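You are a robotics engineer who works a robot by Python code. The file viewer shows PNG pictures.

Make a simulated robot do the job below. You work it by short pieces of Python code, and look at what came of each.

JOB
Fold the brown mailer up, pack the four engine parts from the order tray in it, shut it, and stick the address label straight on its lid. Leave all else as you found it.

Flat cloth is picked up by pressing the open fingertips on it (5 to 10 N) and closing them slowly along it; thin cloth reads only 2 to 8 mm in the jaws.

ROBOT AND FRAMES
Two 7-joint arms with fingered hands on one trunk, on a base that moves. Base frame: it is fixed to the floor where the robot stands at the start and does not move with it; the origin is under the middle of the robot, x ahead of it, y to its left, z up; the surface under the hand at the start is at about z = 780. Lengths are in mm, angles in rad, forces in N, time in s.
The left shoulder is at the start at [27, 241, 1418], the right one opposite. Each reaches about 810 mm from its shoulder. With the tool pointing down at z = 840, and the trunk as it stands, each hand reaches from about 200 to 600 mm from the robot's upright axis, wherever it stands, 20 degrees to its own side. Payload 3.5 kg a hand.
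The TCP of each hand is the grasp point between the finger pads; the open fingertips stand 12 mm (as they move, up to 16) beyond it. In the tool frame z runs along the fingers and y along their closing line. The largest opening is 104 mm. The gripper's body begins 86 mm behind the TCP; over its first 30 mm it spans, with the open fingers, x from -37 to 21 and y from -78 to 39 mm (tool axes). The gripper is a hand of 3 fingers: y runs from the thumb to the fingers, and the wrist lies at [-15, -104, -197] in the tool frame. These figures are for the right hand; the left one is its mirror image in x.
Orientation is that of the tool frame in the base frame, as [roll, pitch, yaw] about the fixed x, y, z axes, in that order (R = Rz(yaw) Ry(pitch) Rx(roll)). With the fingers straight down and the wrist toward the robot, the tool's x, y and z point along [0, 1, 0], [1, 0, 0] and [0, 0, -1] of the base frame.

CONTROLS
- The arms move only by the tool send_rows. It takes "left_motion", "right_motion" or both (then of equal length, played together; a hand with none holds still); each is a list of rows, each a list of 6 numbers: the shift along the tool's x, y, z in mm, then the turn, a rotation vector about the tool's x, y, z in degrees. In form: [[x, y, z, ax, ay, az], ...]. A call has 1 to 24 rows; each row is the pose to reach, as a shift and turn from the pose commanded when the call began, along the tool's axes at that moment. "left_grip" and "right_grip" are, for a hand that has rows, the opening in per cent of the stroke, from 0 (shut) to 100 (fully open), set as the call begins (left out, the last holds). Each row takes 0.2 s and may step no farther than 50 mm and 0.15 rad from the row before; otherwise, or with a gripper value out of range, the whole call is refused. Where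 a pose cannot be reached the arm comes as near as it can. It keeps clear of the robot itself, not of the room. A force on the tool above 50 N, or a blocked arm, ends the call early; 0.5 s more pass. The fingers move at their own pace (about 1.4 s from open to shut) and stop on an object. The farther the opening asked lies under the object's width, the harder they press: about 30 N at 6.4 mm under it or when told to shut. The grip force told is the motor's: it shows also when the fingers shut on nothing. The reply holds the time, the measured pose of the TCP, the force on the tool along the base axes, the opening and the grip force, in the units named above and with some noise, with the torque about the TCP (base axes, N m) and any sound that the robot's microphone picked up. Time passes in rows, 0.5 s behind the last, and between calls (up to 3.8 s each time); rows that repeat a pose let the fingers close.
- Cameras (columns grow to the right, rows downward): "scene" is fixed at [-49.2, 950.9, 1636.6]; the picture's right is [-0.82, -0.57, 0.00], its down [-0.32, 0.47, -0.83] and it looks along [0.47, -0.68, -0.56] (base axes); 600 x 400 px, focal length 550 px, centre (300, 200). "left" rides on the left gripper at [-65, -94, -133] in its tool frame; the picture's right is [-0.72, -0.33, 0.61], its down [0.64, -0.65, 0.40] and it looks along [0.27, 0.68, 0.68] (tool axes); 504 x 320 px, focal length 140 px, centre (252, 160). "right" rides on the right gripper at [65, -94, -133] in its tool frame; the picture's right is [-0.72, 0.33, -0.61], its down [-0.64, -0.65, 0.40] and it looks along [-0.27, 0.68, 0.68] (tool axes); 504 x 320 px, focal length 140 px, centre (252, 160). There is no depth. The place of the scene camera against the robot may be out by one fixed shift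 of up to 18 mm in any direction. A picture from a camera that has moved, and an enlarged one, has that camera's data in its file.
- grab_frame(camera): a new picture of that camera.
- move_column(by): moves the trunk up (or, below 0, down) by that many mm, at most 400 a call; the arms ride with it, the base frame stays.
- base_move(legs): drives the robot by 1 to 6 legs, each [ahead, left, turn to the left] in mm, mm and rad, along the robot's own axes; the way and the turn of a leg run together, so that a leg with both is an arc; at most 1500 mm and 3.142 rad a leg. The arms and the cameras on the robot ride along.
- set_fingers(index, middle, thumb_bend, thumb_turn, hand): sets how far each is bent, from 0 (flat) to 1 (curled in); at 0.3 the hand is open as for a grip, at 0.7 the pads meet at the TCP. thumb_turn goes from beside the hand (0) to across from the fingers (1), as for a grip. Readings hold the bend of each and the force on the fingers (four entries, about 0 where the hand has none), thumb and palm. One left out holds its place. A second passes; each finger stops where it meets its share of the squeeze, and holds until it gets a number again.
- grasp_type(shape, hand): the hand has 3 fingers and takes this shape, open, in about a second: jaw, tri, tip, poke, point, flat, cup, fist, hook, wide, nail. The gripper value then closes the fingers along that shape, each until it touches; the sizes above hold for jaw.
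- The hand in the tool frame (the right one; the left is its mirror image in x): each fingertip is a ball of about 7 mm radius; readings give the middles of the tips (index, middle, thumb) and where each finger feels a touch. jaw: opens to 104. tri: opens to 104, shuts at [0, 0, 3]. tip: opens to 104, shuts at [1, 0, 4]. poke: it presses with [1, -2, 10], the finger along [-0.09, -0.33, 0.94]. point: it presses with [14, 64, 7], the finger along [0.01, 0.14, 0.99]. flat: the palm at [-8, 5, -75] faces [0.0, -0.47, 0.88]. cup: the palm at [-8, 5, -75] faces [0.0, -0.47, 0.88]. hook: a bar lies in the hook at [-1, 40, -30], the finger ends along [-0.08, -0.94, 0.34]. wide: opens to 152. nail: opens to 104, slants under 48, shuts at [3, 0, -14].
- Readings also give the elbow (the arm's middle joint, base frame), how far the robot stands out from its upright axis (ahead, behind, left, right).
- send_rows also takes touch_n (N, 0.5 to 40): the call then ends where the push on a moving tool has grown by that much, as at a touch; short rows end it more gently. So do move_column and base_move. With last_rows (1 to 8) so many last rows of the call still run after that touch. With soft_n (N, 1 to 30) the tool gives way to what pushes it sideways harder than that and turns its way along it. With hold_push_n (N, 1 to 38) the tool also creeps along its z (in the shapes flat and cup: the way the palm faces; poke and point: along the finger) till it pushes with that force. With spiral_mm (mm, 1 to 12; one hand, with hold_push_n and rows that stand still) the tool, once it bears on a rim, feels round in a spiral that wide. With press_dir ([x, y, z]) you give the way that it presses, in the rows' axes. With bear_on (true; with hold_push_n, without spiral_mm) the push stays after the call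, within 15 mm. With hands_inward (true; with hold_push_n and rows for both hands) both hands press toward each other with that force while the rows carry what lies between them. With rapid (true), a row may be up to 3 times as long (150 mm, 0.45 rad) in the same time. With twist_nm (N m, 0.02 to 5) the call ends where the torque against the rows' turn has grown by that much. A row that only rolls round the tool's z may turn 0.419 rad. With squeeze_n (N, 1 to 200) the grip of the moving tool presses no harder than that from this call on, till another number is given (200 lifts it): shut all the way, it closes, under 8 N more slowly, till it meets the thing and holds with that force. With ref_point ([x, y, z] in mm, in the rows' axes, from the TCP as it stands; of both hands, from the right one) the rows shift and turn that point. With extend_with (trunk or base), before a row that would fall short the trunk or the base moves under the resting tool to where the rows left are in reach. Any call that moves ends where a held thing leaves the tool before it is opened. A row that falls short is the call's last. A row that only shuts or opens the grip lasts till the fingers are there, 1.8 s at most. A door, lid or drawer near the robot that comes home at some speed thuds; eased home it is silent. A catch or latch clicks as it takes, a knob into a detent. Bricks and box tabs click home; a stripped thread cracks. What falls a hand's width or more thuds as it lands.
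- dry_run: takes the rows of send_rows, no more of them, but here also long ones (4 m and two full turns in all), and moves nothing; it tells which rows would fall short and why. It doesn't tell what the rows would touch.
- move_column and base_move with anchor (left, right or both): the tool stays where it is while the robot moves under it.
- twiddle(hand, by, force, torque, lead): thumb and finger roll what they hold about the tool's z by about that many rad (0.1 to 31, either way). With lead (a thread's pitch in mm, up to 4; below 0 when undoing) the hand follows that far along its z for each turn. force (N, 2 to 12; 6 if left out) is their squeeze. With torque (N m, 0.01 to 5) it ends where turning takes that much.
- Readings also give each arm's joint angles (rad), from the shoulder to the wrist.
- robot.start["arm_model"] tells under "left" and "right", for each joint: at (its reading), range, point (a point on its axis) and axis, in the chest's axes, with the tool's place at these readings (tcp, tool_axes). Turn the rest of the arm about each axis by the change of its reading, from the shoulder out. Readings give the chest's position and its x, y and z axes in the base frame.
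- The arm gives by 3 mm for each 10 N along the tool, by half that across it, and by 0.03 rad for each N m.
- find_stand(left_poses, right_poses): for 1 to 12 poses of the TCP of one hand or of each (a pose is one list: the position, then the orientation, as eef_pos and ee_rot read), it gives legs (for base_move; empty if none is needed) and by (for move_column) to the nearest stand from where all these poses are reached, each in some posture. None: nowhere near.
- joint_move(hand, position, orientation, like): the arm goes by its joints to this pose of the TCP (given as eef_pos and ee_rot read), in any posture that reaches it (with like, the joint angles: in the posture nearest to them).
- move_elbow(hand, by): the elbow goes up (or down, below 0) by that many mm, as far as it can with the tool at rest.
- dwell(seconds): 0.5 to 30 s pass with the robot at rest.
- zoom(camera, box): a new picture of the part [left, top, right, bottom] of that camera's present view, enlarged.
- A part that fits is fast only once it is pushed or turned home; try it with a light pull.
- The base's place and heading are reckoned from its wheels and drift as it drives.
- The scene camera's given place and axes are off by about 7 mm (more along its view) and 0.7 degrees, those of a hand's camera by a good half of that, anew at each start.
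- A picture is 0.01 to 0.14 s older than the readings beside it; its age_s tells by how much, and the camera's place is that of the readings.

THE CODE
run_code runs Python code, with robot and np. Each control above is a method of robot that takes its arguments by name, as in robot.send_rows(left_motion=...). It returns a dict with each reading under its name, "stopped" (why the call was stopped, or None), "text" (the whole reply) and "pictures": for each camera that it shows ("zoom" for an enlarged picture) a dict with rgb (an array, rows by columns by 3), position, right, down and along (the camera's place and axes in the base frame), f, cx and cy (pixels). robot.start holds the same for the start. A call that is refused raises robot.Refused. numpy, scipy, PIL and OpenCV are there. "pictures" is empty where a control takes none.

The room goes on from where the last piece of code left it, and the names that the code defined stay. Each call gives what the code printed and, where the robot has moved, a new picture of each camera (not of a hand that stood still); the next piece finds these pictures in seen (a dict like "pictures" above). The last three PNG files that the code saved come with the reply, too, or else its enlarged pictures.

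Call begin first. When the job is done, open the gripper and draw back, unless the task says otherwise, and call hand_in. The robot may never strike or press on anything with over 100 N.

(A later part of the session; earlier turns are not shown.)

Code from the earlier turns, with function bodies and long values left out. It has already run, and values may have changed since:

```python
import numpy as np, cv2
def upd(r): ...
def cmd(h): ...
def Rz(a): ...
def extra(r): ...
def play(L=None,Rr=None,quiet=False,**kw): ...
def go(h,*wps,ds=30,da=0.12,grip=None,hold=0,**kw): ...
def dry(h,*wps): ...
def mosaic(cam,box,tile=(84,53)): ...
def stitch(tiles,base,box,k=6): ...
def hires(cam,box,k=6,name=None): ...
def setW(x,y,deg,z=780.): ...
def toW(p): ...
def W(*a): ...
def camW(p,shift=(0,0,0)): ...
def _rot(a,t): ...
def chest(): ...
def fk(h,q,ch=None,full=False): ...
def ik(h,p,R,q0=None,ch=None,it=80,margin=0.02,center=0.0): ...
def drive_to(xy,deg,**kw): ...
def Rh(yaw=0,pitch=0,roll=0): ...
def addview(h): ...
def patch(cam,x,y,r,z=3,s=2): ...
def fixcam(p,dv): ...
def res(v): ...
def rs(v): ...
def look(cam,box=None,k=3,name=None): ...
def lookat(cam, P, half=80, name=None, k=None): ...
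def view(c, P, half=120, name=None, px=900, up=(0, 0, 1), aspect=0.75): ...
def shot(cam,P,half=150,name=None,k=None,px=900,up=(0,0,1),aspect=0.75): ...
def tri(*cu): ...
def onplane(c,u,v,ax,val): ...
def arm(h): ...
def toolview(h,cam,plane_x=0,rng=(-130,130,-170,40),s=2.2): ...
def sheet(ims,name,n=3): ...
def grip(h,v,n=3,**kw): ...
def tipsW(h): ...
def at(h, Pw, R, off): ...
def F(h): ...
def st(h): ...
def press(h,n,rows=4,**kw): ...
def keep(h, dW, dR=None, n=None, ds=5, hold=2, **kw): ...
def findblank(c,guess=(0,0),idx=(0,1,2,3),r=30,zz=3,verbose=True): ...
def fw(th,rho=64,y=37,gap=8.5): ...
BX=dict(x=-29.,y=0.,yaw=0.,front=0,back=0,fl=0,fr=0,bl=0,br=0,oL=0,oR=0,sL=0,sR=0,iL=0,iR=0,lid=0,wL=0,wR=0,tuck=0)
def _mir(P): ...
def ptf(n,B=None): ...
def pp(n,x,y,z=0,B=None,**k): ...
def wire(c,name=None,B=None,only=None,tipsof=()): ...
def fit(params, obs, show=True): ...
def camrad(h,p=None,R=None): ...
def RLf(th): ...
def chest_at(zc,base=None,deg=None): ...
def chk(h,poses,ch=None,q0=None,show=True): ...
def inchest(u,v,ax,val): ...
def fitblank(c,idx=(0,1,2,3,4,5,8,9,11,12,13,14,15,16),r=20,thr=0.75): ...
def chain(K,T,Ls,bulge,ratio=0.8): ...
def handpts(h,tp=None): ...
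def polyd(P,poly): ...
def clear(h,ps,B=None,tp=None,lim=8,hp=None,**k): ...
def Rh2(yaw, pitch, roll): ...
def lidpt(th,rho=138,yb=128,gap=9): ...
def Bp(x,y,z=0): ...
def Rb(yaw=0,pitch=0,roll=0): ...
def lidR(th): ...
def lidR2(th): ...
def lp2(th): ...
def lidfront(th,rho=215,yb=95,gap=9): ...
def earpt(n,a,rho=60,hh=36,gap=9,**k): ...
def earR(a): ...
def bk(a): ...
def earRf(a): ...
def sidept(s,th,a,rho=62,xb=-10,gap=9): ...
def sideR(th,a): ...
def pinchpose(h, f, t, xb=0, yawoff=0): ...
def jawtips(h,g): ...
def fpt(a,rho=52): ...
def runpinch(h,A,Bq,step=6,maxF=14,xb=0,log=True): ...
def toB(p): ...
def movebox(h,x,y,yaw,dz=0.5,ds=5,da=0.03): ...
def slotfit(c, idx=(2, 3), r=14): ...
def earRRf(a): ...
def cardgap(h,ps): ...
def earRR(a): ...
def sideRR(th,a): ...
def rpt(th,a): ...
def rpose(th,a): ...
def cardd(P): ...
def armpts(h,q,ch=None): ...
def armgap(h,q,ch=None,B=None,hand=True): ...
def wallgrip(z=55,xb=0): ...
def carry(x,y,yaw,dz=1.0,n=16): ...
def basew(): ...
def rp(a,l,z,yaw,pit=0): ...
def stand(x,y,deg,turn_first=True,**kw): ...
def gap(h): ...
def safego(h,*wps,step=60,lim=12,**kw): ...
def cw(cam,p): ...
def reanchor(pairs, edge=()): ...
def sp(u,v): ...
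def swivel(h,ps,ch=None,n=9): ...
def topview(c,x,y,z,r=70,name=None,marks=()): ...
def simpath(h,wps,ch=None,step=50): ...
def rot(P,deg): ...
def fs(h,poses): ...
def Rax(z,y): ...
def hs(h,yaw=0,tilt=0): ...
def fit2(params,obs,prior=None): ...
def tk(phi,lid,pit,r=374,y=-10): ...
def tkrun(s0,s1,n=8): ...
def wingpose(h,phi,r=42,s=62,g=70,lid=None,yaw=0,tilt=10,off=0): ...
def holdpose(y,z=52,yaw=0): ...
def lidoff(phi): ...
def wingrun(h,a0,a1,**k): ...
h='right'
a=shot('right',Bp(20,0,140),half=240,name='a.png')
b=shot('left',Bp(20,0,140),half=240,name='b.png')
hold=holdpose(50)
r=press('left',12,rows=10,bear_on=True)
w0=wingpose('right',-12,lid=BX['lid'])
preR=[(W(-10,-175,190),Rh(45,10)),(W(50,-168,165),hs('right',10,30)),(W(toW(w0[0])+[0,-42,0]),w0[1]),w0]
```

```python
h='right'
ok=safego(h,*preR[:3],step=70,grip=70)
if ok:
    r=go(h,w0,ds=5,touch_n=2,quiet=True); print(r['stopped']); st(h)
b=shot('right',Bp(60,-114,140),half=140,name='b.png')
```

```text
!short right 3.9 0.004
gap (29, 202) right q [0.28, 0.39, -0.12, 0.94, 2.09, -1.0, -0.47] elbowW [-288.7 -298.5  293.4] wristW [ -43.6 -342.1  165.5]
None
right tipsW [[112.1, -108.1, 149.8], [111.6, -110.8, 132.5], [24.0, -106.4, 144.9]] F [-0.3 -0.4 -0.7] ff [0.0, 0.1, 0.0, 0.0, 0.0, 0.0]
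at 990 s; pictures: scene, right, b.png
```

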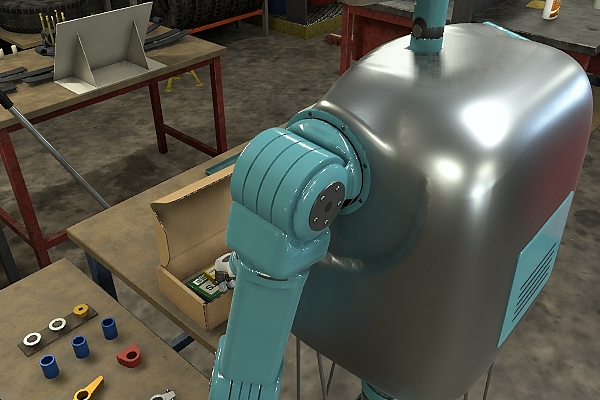

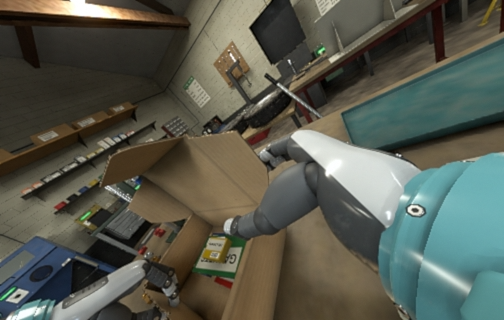

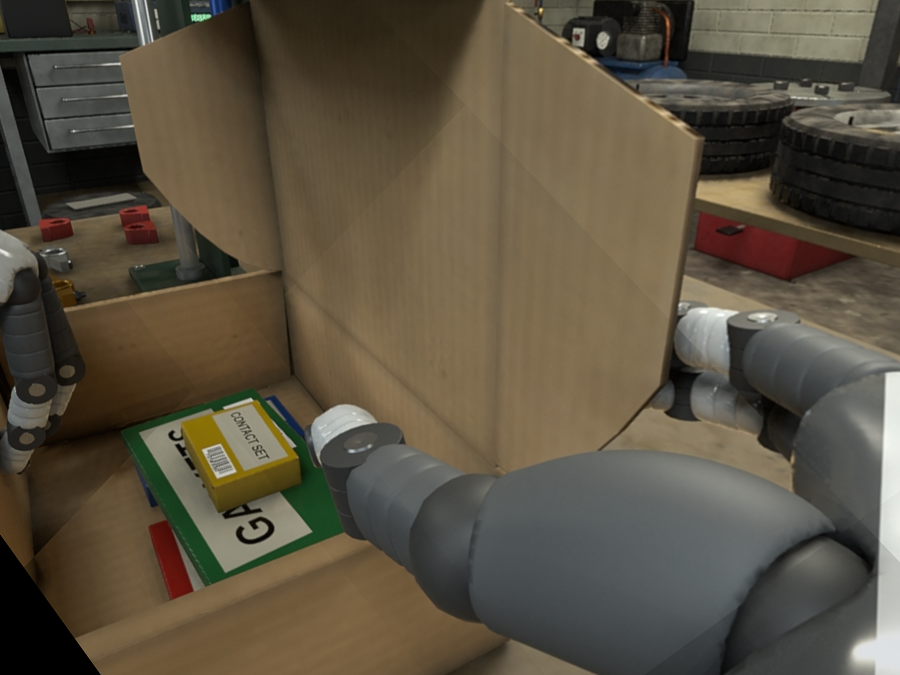

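```python
def lidoff(phi): return float(np.interp(phi,[-12,10,45,70,90,125],[-0.3,2,5,2,-1,-4]))
wingrun(h,-12,35); wingrun(h,35,62)
if np.linalg.norm(F(h))<10: wingrun(h,62,92)
if np.linalg.norm(F(h))<8: wingrun(h,92,121)
b=shot('right',Bp(60,-114,150),half=150,name='b.png')
st('left')
```

```text
35 None
right tipsW [[72.9, -107.1, 148.7], [73.3, -110.1, 131.2], [-14.3, -104.7, 143.2]] F [ 3.5 -1.1 -0.7] ff [0.6, 2.8, 0.0, 0.0, 0.0, 0.1]
62 None
right tipsW [[57.7, -96.0, 148.3], [57.1, -98.1, 131.5], [-29.3, -92.3, 142.8]] F [ 1.9 -3.1 -1.3] ff [0.2, 3.2, 0.0, 0.1, 0.0, 0.1]
92 None
right tipsW [[55.6, -75.7, 151.1], [54.2, -78.7, 133.9], [-32.2, -72.9, 145.2]] F [ 0.9 -2.7 -1.1] ff [3.1, 0.0, 0.0, 0.0, 0.0, 0.0]
121 None
right tipsW [[59.5, -53.2, 154.1], [59.9, -57.2, 137.0], [-26.6, -51.6, 148.1]] F [-1.5 -2.1  0.3] ff [2.7, 0.0, 0.0, 0.0, 0.1, 0.0]
left tipsW [[-50.9, 96.2, 44.5], [-50.8, 114.1, 44.4], [-63.2, 103.9, 46.1]] F [ 1.1  1.2 11.2] ff [12.5, 8.7, 0.1, 0.0, 20.2, 0.0]
at 998 s; pictures: scene, right, b.png
```

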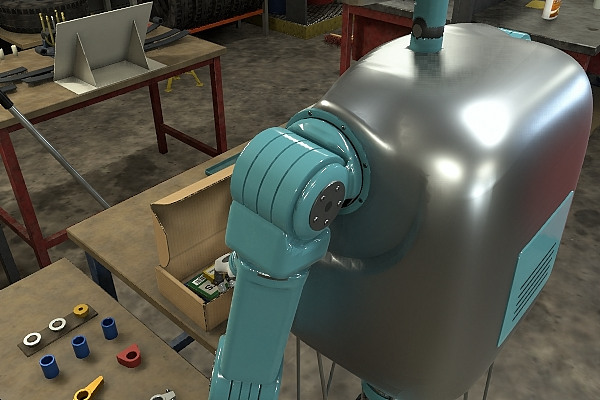

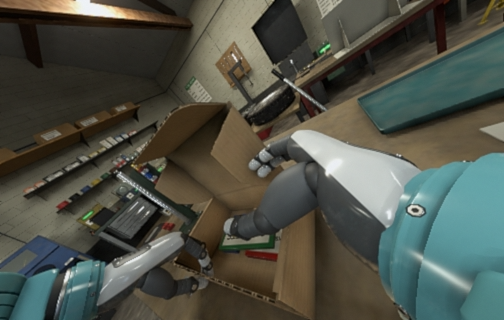

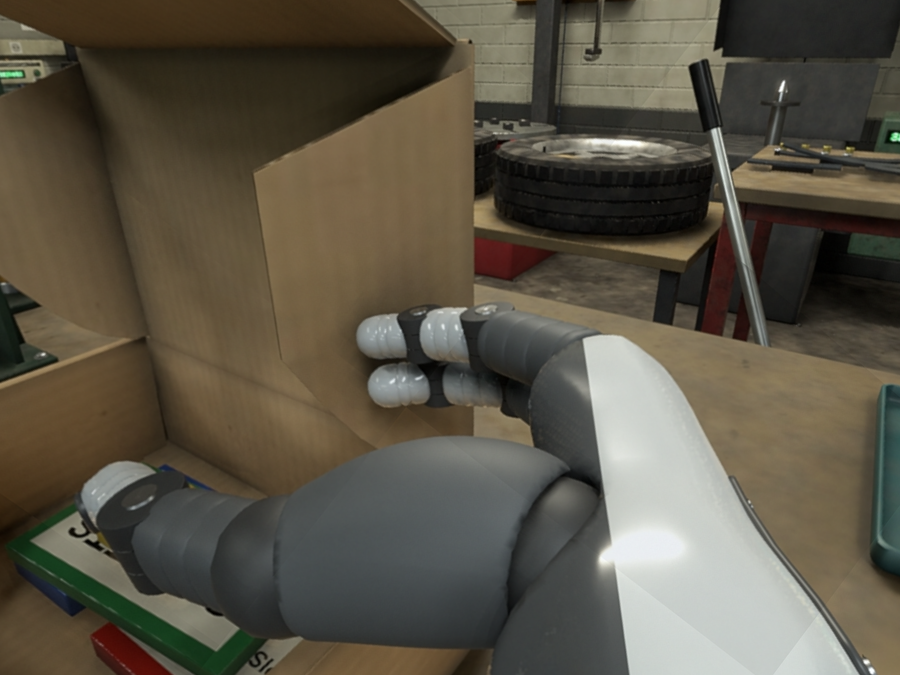

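```python
B0=dict(BX)
fit2(['lid','wR','yaw','y','x'],[(b,'wR',287,-182.6,254,172),(b,'wR',229,-182.6,282,360),(b,'lid',318.3,-114.3,471,40),(b,'lid',318.3,114.3,75,47),(b,'back',160,122.5,145,337),(b,'base',81.4,117,166,440)])
BX.update(B0)
P=[wingpose(h,p,lid=0) for p in np.linspace(121,62,11)[1:]]
play(Rr=P+P[-1:],quiet=True); st(h)
p,R=cmd(h)
go(h,(W(toW(p)+[-20,-25,0]),R),ds=10,quiet=True)
b=shot('right',Bp(20,-60,130),half=230,name='b.png')
c=shot('left',Bp(40,-80,110),half=170,name='c.png')
```

```text
{'lid': 0.7, 'wR': 118.1, 'yaw': -1.3, 'y': 53.8, 'x': 19.2} res [1, 2, 0, -1, -1, 5, 1, 0, -5, -1, 5, 7]
right tipsW [[59.7, -93.0, 150.5], [59.1, -97.3, 133.6], [-27.4, -92.2, 144.8]] F [0.5 0.1 0.1] ff [0.0, 0.0, 0.0, 0.0, 0.1, 0.0]
at 1001 s; pictures: scene, right, b.png, c.png
```

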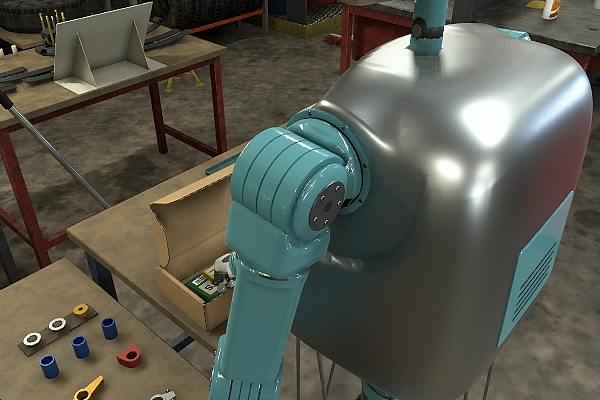

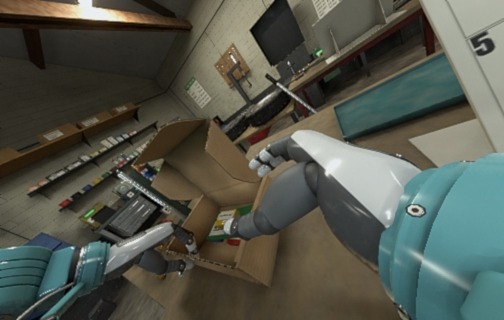

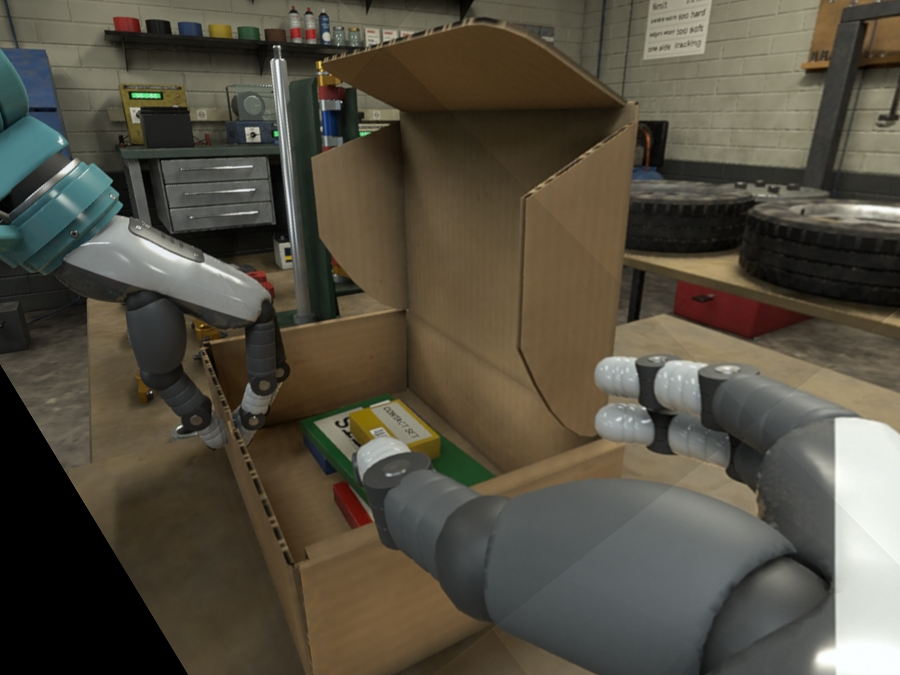

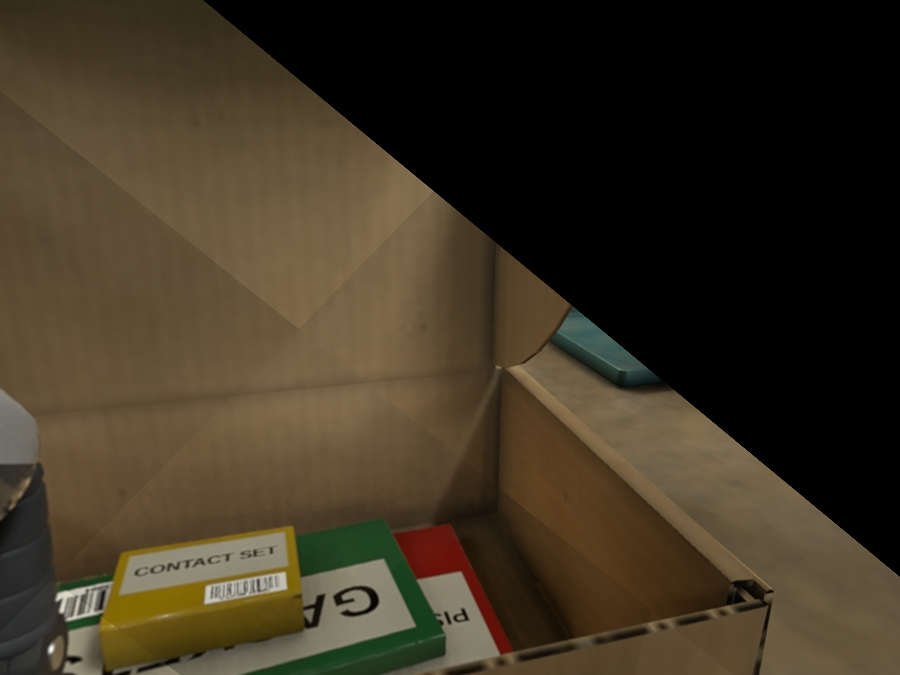

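```python
BX['wR']=78.
fit2(['x','y','yaw','lid','wL','wR','tuck','front','back'],[(b,'wR',287,-182.6,524,197),(b,'wR',229,-182.6,519,349),(b,'lid',318.3,-114.3,637,102),(b,'wL',287,182.6,311,158),(b,'wL',229,182.6,319,237),(b,'lid',318.3,114.3,398,111),(b,'back',160,122.5,405,309),(b,'back',160,-122.5,624,444),(b,'front',-158.7,-122.5,293,566),(b,'front',-158.7,122.5,201,346),(c,'front',-158.7,-122.5,771,595),(b,'tuck',390,88,335,57),(b,'tuck',390,-88,465,20),(b,'base',81.4,117,409,386),(c,'base',81.4,-117,497,512)])
wire(b,'b.png')
c=shot('left',Bp(70,-118,85),half=45,name='c.png')
a=shot('right',Bp(70,118,85),half=55,name='a.png')
```

```text
{'x': 19.6, 'y': 49.4, 'yaw': -1.3, 'lid': 1.4, 'wL': 68.3, 'wR': 80.3, 'tuck': 64.0, 'front': 88.8, 'back': 89.7} res [-1, 6, 0, 2, 3, 5, 0, 1, 0, -1, 2, 1, 0, 2, -6, 1, 1, 6, -1, 3, -7, 4, -12, 3, 8, -1, 1, 9, -1, 1]
at 1001 s; pictures: b.png, c.png, a.png
```

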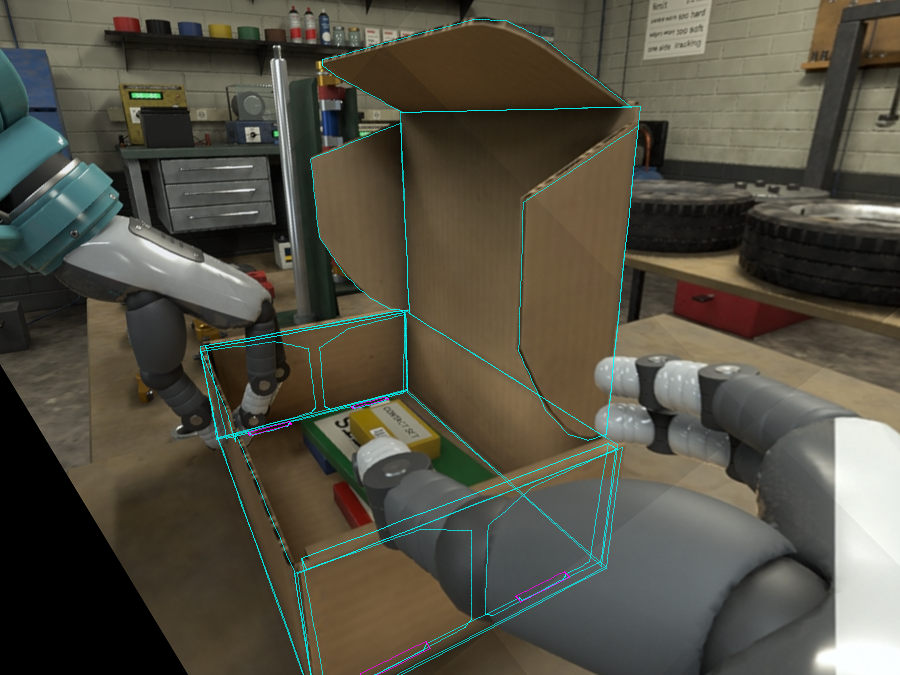

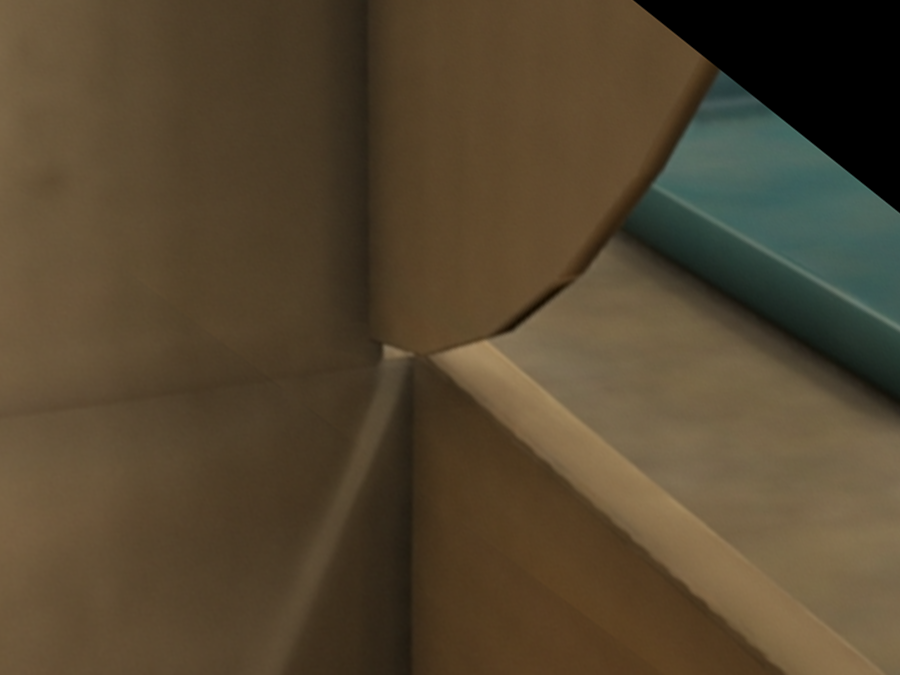

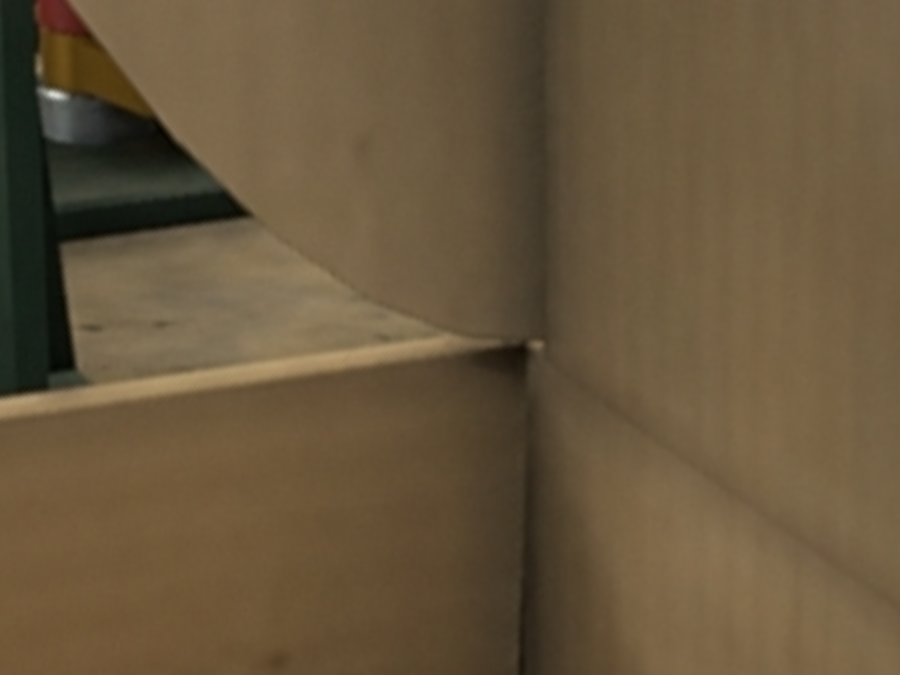

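```python
BX.update(wL=79.,wR=80.,lid=1.4)
YC=-8
def lidpose(al,pit,g,a=22,off=0,h='right',y=None):
    y=YC if y is None else y
    P=pp('lid',318.3-a,y,-8.5-off,lid=90-al+(90-BX['back']))
    t=np.array(jawtips(h,g)); return at(h,P,Rb(0,pit),(t[0]+t[1])/2)
h='right'
for al,pit in [(90,-15),(80,-15),(70,-12),(60,-10),(50,-10),(45,-10)]:
    ps=lidpose(al,pit,100,off=0); print(al,toW(ps[0]).round(),clear(h,ps,tp=jawtips(h,100),lim=14,lid=90-al))
s0=lidpose(89,-15,100,off=8)
wp=[(W(-10,-170,200),Rh(40,10)),(W(0,-80,320),Rh(15,0)),(s0[0]+[0,0,75],s0[1]),s0]
simpath(h,wp+[lidpose(60,-10,100)],step=90)
dry(h,*wp,lidpose(75,-13,100),lidpose(60,-10,100))
for yw in (-60,-75):
    br=(W(Bp(98,5,55)),Rb(yw,0)); print(yw,clear('left',br,tp=jawtips('left',3),lim=14,lid=43)); q=chk('left',[(br[0]+[0,0,80],br[1]),br]); print(q.round(2))
```

```text
90 [ 54.  43. 236.] {'idx2-lid': -3.3, 'idx2-tuck': -3.3, 'idx3-lid': -2.8, 'idx3-tuck': -1.8, 'mid3-lid': -0.7, 'mid2-lid': 8.8, 'mid2-tuck': 9.9, 'mid3-tuck': 10.7, 'idx1-tuck': 11.5, 'th2-tuck': 12.1, 'idx1-lid': 12.3}
80 [ 30.  44. 235.] {'idx3-lid': -0.7, 'mid3-lid': -0.7, 'idx2-lid': -0.1, 'idx2-tuck': 0.6, 'idx3-tuck': 1.1, 'mid2-lid': 11.1, 'mid3-tuck': 12.4, 'th2-tuck': 13.0, 'mid2-tuck': 13.2, 'th3-tuck': 13.6}
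70 [  6.  44. 227.] {'idx3-lid': -0.7, 'mid3-lid': -0.7, 'idx2-lid': 2.2, 'idx2-tuck': 2.8, 'idx3-tuck': 3.3, 'mid2-lid': 12.6, 'mid3-tuck': 13.5}
60 [-17.  45. 217.] {'idx3-lid': -0.7, 'mid3-lid': -0.7, 'idx2-lid': 4.6, 'idx2-tuck': 5.4, 'idx3-tuck': 5.9, 'mid2-lid': 14.0}
50 [-37.  45. 204.] {'idx3-lid': -0.7, 'mid3-lid': -0.7, 'idx2-lid': 7.6, 'idx2-tuck': 8.6, 'idx3-tuck': 9.1}
45 [-46.  45. 197.] {'idx3-lid': -0.7, 'mid3-lid': -0.7, 'idx2-lid': 8.9, 'idx2-tuck': 10.2, 'idx3-tuck': 10.7}
[  -2. -127.  152.] e 0 0.0 (100, 230) elb [-371. -322.  287.] [-0.   0.5 -0.1  1.4  2.  -0.8 -0.4] {}
[  -3. -133.  159.] e 0 0.0 (104, 234) elb [-369. -343.  299.] [-0.   0.5 -0.2  1.5  1.9 -0.8 -0.4] {}
[  -5. -140.  166.] e 0 0.0 (111, 235) elb [-366. -364.  312.] [-0.   0.6 -0.2  1.6  1.7 -0.7 -0.3] {}
[  -6. -146.  173.] e 0 0.0 (121, 237) elb [-361. -383.  327.] [ 0.   0.7 -0.2  1.7  1.6 -0.7 -0.3] {}
[  -7. -152.  179.] e 0 0.0 (132, 239) elb [-356. -399.  342.] [ 0.   0.8 -0.3  1.8  1.4 -0.7 -0.2] {}
[  -8. -158.  186.] e 0 0.0 (145, 241) elb [-350. -411.  355.] [ 0.1  0.9 -0.3  1.9  1.3 -0.7 -0.1] {}
[  -9. -164.  193.] e 0 0.0 (159, 238) elb [-345. -417.  363.] [ 0.1  0.9 -0.4  2.   1.1 -0.8 -0.1] {}
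[ -10. -170.  200.] e 0 0.0 (159, 235) elb [-341. -421.  368.] [ 0.1  0.9 -0.4  2.1  0.9 -0.8 -0.1] {}
[  -7. -140.  240.] e 0 0.0 (195, 224) elb [-312. -394.  348.] [ 0.2  0.8 -0.4  2.2  0.7 -1.2  0.2] {}
[  -3. -110.  280.] e 0 0.0 (222, 228) elb [-264. -357.  337.] [ 0.4  0.6 -0.5  2.3  0.6 -1.5  0.5] {}
[ -0. -80. 320.] e 0 0.0 (250, 239) elb [-210. -309.  342.] [ 0.6  0.5 -0.6  2.3  0.5 -1.8  0.6] {}
[ 30. -18. 315.] e 0 0.0 (261, 190) elb [-164. -235.  357.] [ 0.8  0.2 -0.7  2.   0.4 -1.9  0.8] {}
[ 59.  43. 311.] e 0 0.0 (278, 161) elb [-137. -163.  387.] [ 0.9 -0.  -0.7  1.6  0.3 -2.   0.9] {}
[ 59.  43. 236.] e 0 0.0 (279, 123) elb [-160. -172.  357.] [ 0.8  0.  -0.8  1.5  0.3 -1.8  0.9] {'idx3-lid': -7.2, 'mid3-lid': -7.2, 'th2-tuck': -5.5, 'idx2-lid': -2.1, 'idx2-tuck': -1.9, 'th3-tuck': -1.5, 'idx3-tuck': -1.4, 'mid3-tuck': 6.3, 'mid2-lid': 6.6, 'mid2-tuck': 8.2}
[-17.  45. 217.] e 0 0.0 (287, 150) elb [-204. -196.  316.] [ 0.6  0.1 -0.9  1.9  0.1 -1.8  1. ] {'mid1-tuck': -9.4, 'idx1-tuck': -4.9, 'mid2-tuck': 5.8, 'idx2-tuck': 10.7}
every row is in reach
right fingertips at the last pose, as now bent (base frame): [[599.0, 260.0, 985.0], [596.0, 243.0, 985.0], [513.0, 267.0, 1001.0]]
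-60 {'cam-lid': -7.3, 'th2-back': -3.9, 'th2-lid': -3.9, 'cam-tuck': -3.4, 'th3-back': -1.9, 'th3-lid': 0.1, 'th1-lid': 6.6, 'idx3-back': 6.9, 'idx2-back': 8.6, 'idx2-lid': 9.8, 'idx3-lid': 13.0, 'idx1-back': 13.5, 'idx1-lid': 13.5, 'th1-back': 14.0}
[(0, np.float64(0.0)), (0, np.float64(0.0))]
[ 1.  -0.1 -1.   0.3  1.4 -0.7 -1.1]
-75 {'th2-back': -0.8, 'th2-lid': -0.8, 'th3-back': 0.9, 'th3-lid': 2.5, 'idx2-back': 4.2, 'idx3-back': 4.3, 'idx2-lid': 4.7, 'cam-lid': 4.9, 'idx1-back': 8.3, 'idx1-lid': 8.3, 'th1-lid': 9.5, 'idx3-lid': 9.6}
[(0, np.float64(0.0)), (28, np.float64(0.01))]
[ 1.  -0.2 -1.   0.1  1.6 -0.8 -1.5]
at 1001 s; pictures: scene
```

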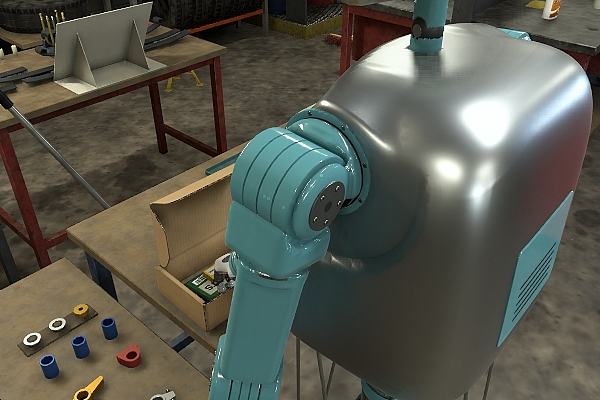

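```python
YC=8
h='right'
s0=lidpose(89,-10,100,off=13,a=20)
print(clear(h,s0,tp=jawtips(h,100),lim=14))
wp=[(W(-10,-170,200),Rh(40,10)),(W(0,-80,320),Rh(15,0)),(s0[0]+[0,0,72],Rb(0,-5))]
ok=safego(h,*wp,step=70,grip=100)
if ok:
    r=go(h,s0,ds=6,touch_n=2,quiet=True); print(r['stopped']); st(h); arm(h)
a=shot('right',Bp(50,0,230),half=170,name='a.png')
```

```text
{'th2-tuck': 1.6, 'idx2-lid': 9.0, 'idx2-tuck': 9.0, 'th3-tuck': 9.7, 'th1-tuck': 9.9, 'idx3-lid': 10.0, 'idx3-tuck': 10.1, 'mid3-lid': 13.3}
gap (263, 169) right q [1.02, 0.1, -1.01, 1.67, 0.4, -1.82, 1.09] elbowW [-125.  -192.7  402.5] wristW [-25.   44.5 512.4]
None
right tipsW [[120.2, 62.9, 219.7], [120.6, 45.0, 219.1], [5.5, 58.7, 242.5]] F [ 0.6  0.2 -1. ] ff [0.1, 0.0, 0.0, 0.0, 0.0, 0.1]
right q [1.01, 0.14, -1.15, 1.52, 0.5, -1.62, 1.14] elbowW [-129.7 -202.8  397.6] wristW [ -5.6  43.4 445.7]
at 1016 s; pictures: scene, right, a.png
```

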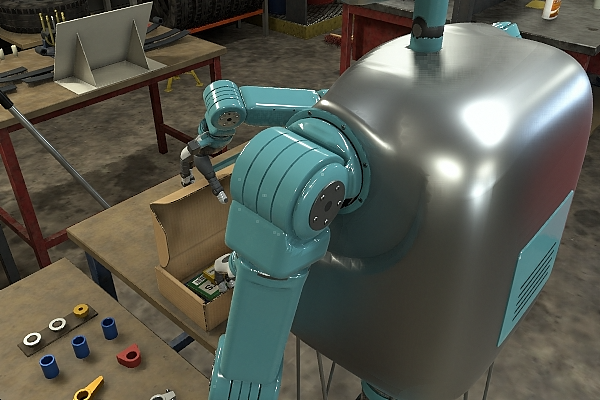

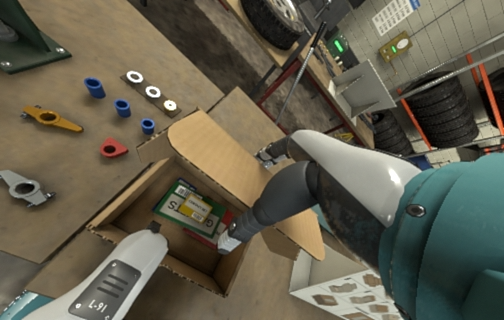

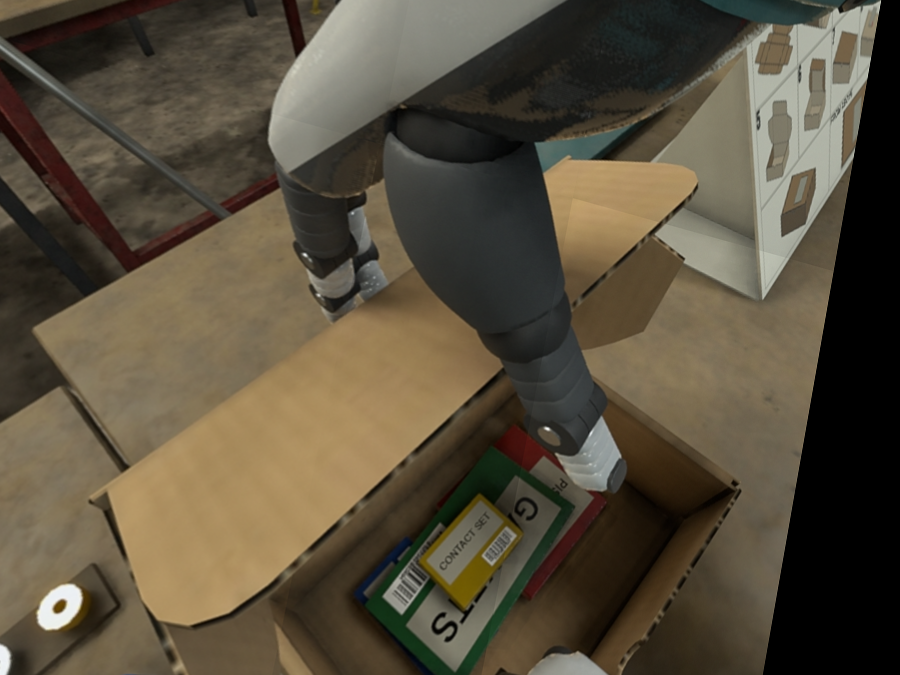

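```python
def lidrun(path,g,n=None,**kw):
    # path: list of (alpha,pitch,a,off)
    P=[]
    for A,B in zip(path[:-1],path[1:]):
        A,B=np.array(A,float),np.array(B,float); m=n or max(2,int(np.ceil(max(abs(B[0]-A[0])/1.5,abs(B[1]-A[1])/2,abs(B[3]-A[3])/4))))
        for t in np.arange(1,m+1)/m:
            v=A+(B-A)*t; P.append(lidpose(v[0],v[1],g,a=v[2],off=v[3]))
    r=play(Rr=P+P[-1:],quiet=True,**kw); print(path[-1],r['stopped'],extra(r) if 'heard' in extra(r) else ''); st('right'); return r
lidrun([(89,-10,20,13),(89,-10,20,2),(78,-10,21,1)],100)
if np.linalg.norm(F(h))<8: lidrun([(78,-10,21,1),(69,-10,22,0)],100)
if np.linalg.norm(F(h))<8: lidrun([(69,-10,22,0),(60,-10,22,0)],100)
c=shot('left',Bp(50,-118,95),half=70,name='c.png')
a=shot('right',Bp(30,110,120),half=110,name='a.png')
st('left')
```

```text
(78, -10, 21, 1) None 
right tipsW [[83.2, 66.7, 218.0], [84.6, 49.3, 218.4], [-32.3, 63.7, 240.2]] F [ 0.9 -0.7  1.1] ff [0.7, 0.2, 0.1, 0.1, 0.0, 0.1]
  !short right 5.4 0.017
(69, -10, 22, 0) None 
right tipsW [[56.4, 64.2, 216.0], [63.9, 48.0, 215.4], [-51.5, 62.4, 236.9]] F [3.2 0.  5.1] ff [6.0, 0.1, 0.0, 0.0, 0.0, 0.0]
(60, -10, 22, 0) None 
right tipsW [[40.7, 66.6, 209.6], [44.0, 48.2, 208.8], [-73.7, 62.7, 227.4]] F [ 8.5 -0.5 13.9] ff [13.0, 1.2, 0.1, 0.0, 0.0, 0.0]
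left tipsW [[-56.4, 91.9, 43.0], [-55.9, 114.2, 43.6], [-67.8, 101.2, 43.7]] F [-4.2  3.4 13.5] ff [13.2, 5.8, 0.0, 0.1, 22.2, 0.0]
at 1023 s; pictures: scene, right, c.png, a.png
```

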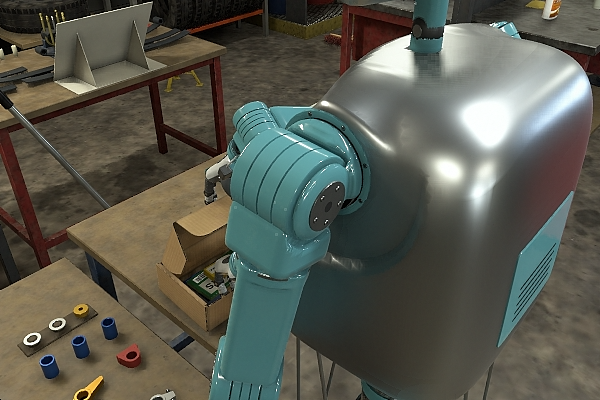

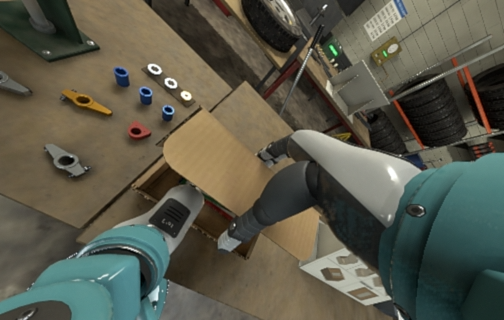

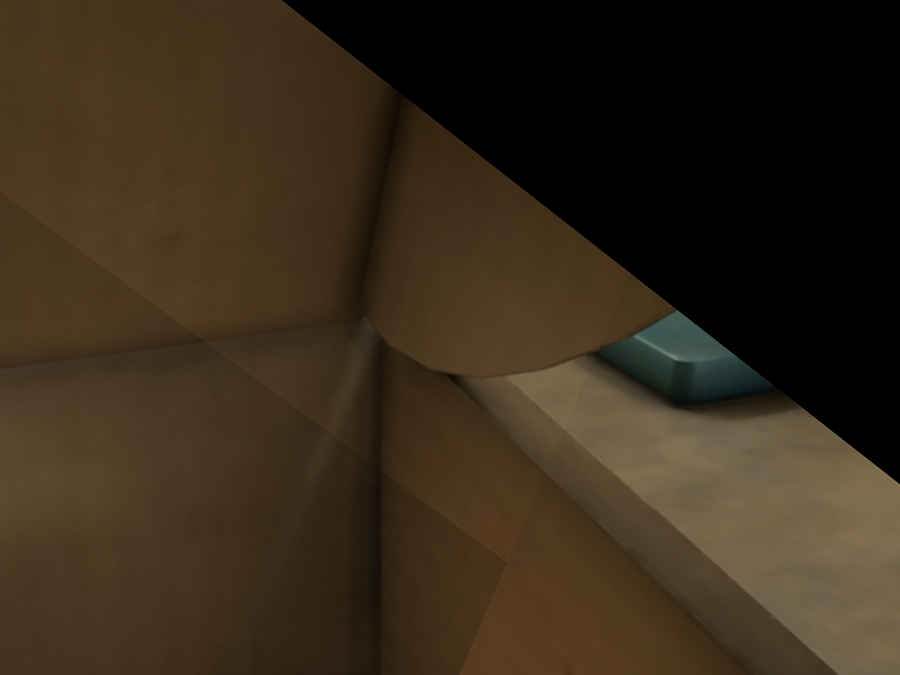

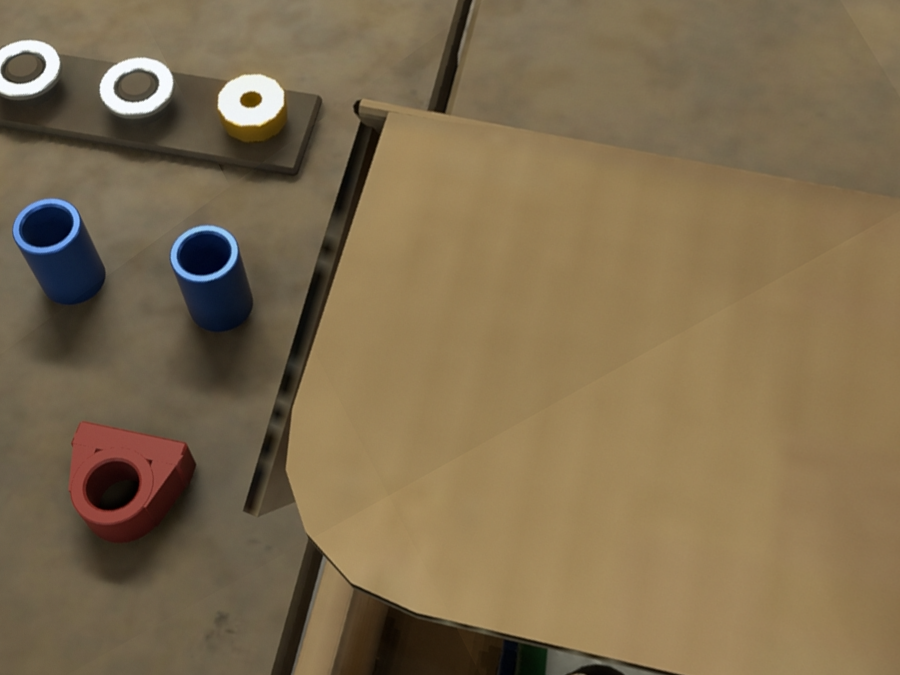

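```python
a=shot('scene',Bp(50,118,100),half=90,name='a.png')
c=shot('left',Bp(55,-118,85),half=35,name='c.png')
lidrun([(60,-10,22,0),(68,-10,22,0)],100)
b=shot('scene',Bp(50,118,100),half=90,name='b.png')
```

```text
(68, -10, 22, 0) None 
right tipsW [[46.9, 65.4, 209.4], [56.5, 49.5, 208.7], [-59.1, 61.6, 230.9]] F [ 3.7 -1.   3. ] ff [4.7, 0.0, 0.0, 0.0, 0.0, 0.0]
at 1027 s; pictures: scene, right, a.png, c.png, b.png
```

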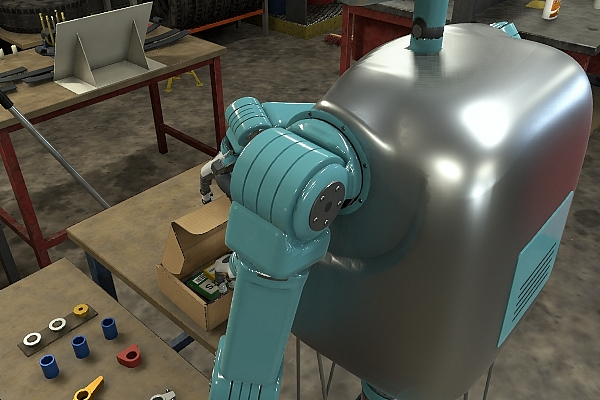

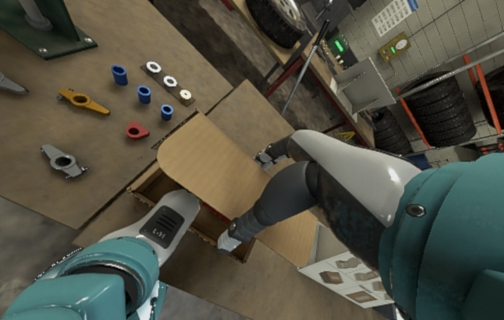

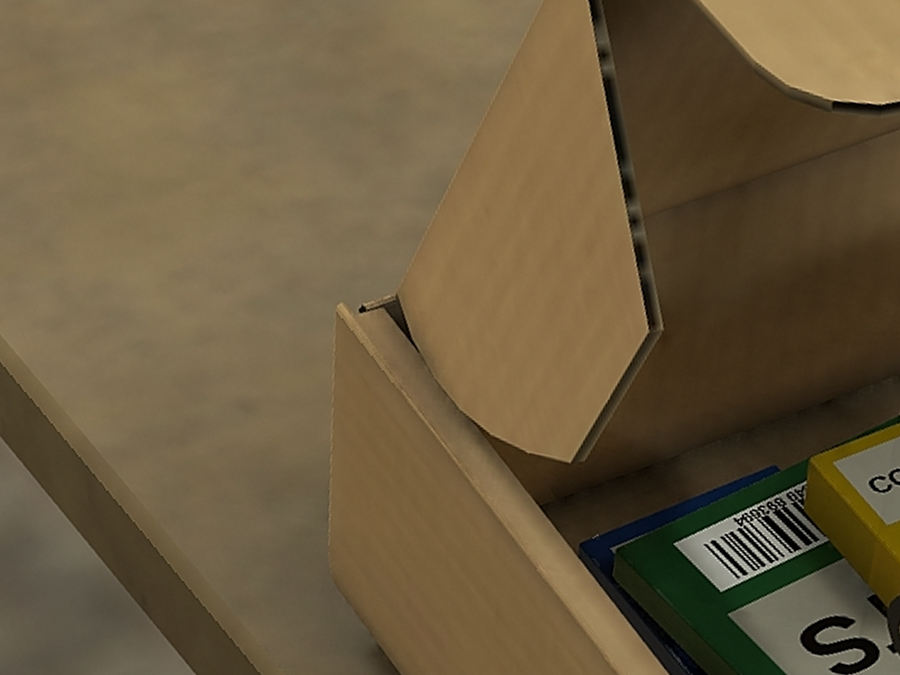

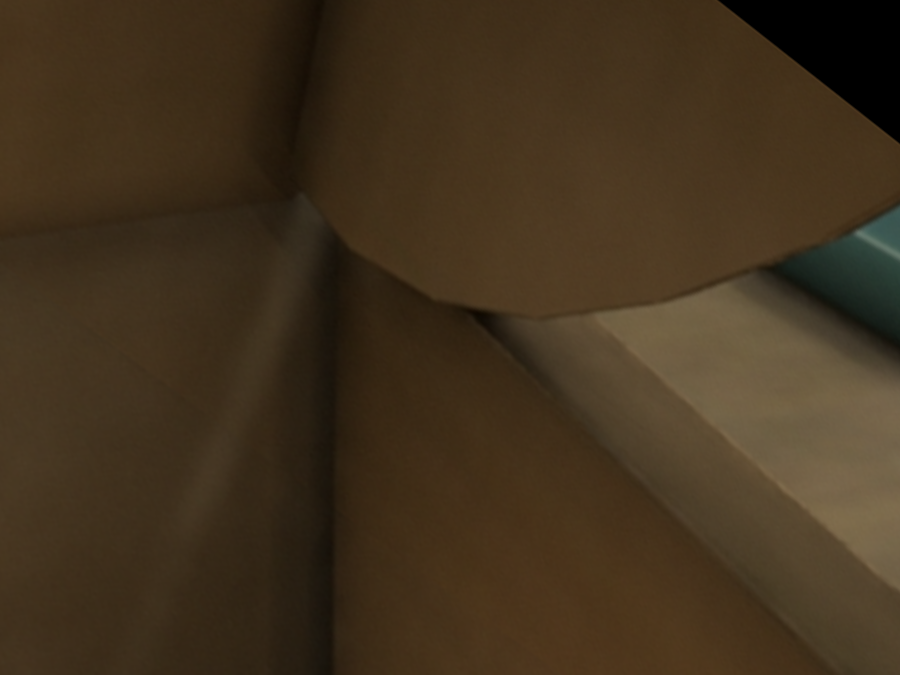

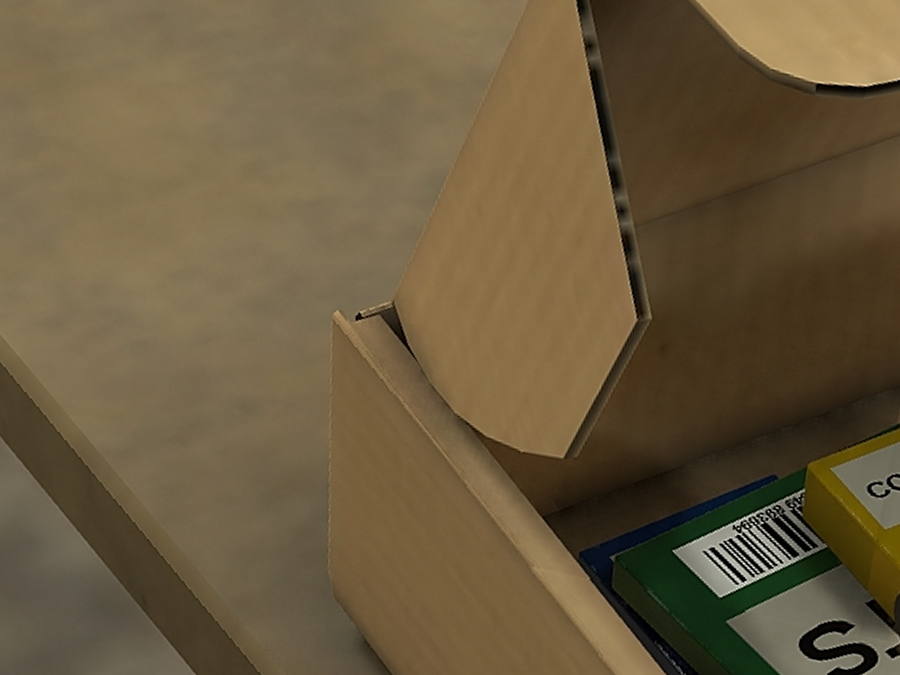

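```python
lidrun([(68,-10,22,0),(89,-10,20,3),(89,-10,20,14)],100)
p,R=cmd(h)
ok=safego(h,(p+[0,0,72],Rb(0,-5)),(W(0,-80,320),Rh(15,0)),(W(-10,-170,200),Rh(40,10)),(W(20,-150,160),hs('right',12,25)),step=70)
grip(h,70,n=2,quiet=True)
b=shot('right',Bp(20,-40,140),half=230,name='b.png')
c=shot('left',Bp(40,-80,110),half=170,name='c.png')
```

```text
!short right 6.0 0.01
(89, -10, 20, 14) None 
right tipsW [[117.1, 64.7, 215.1], [117.4, 49.4, 214.4], [2.2, 62.3, 238.6]] F [-1.2 -0.1  0.8] ff [0.1, 0.1, 0.0, 0.0, 1.4, 0.0]
  !short right 3.5 0.006
gap (84, 232) right q [0.47, 1.05, -1.24, 1.65, 1.23, 0.29, 1.02] elbowW [-299.2 -436.3  403.4] wristW [-124.  -306.3  228.1]
at 1047 s; pictures: scene, right, b.png, c.png
```

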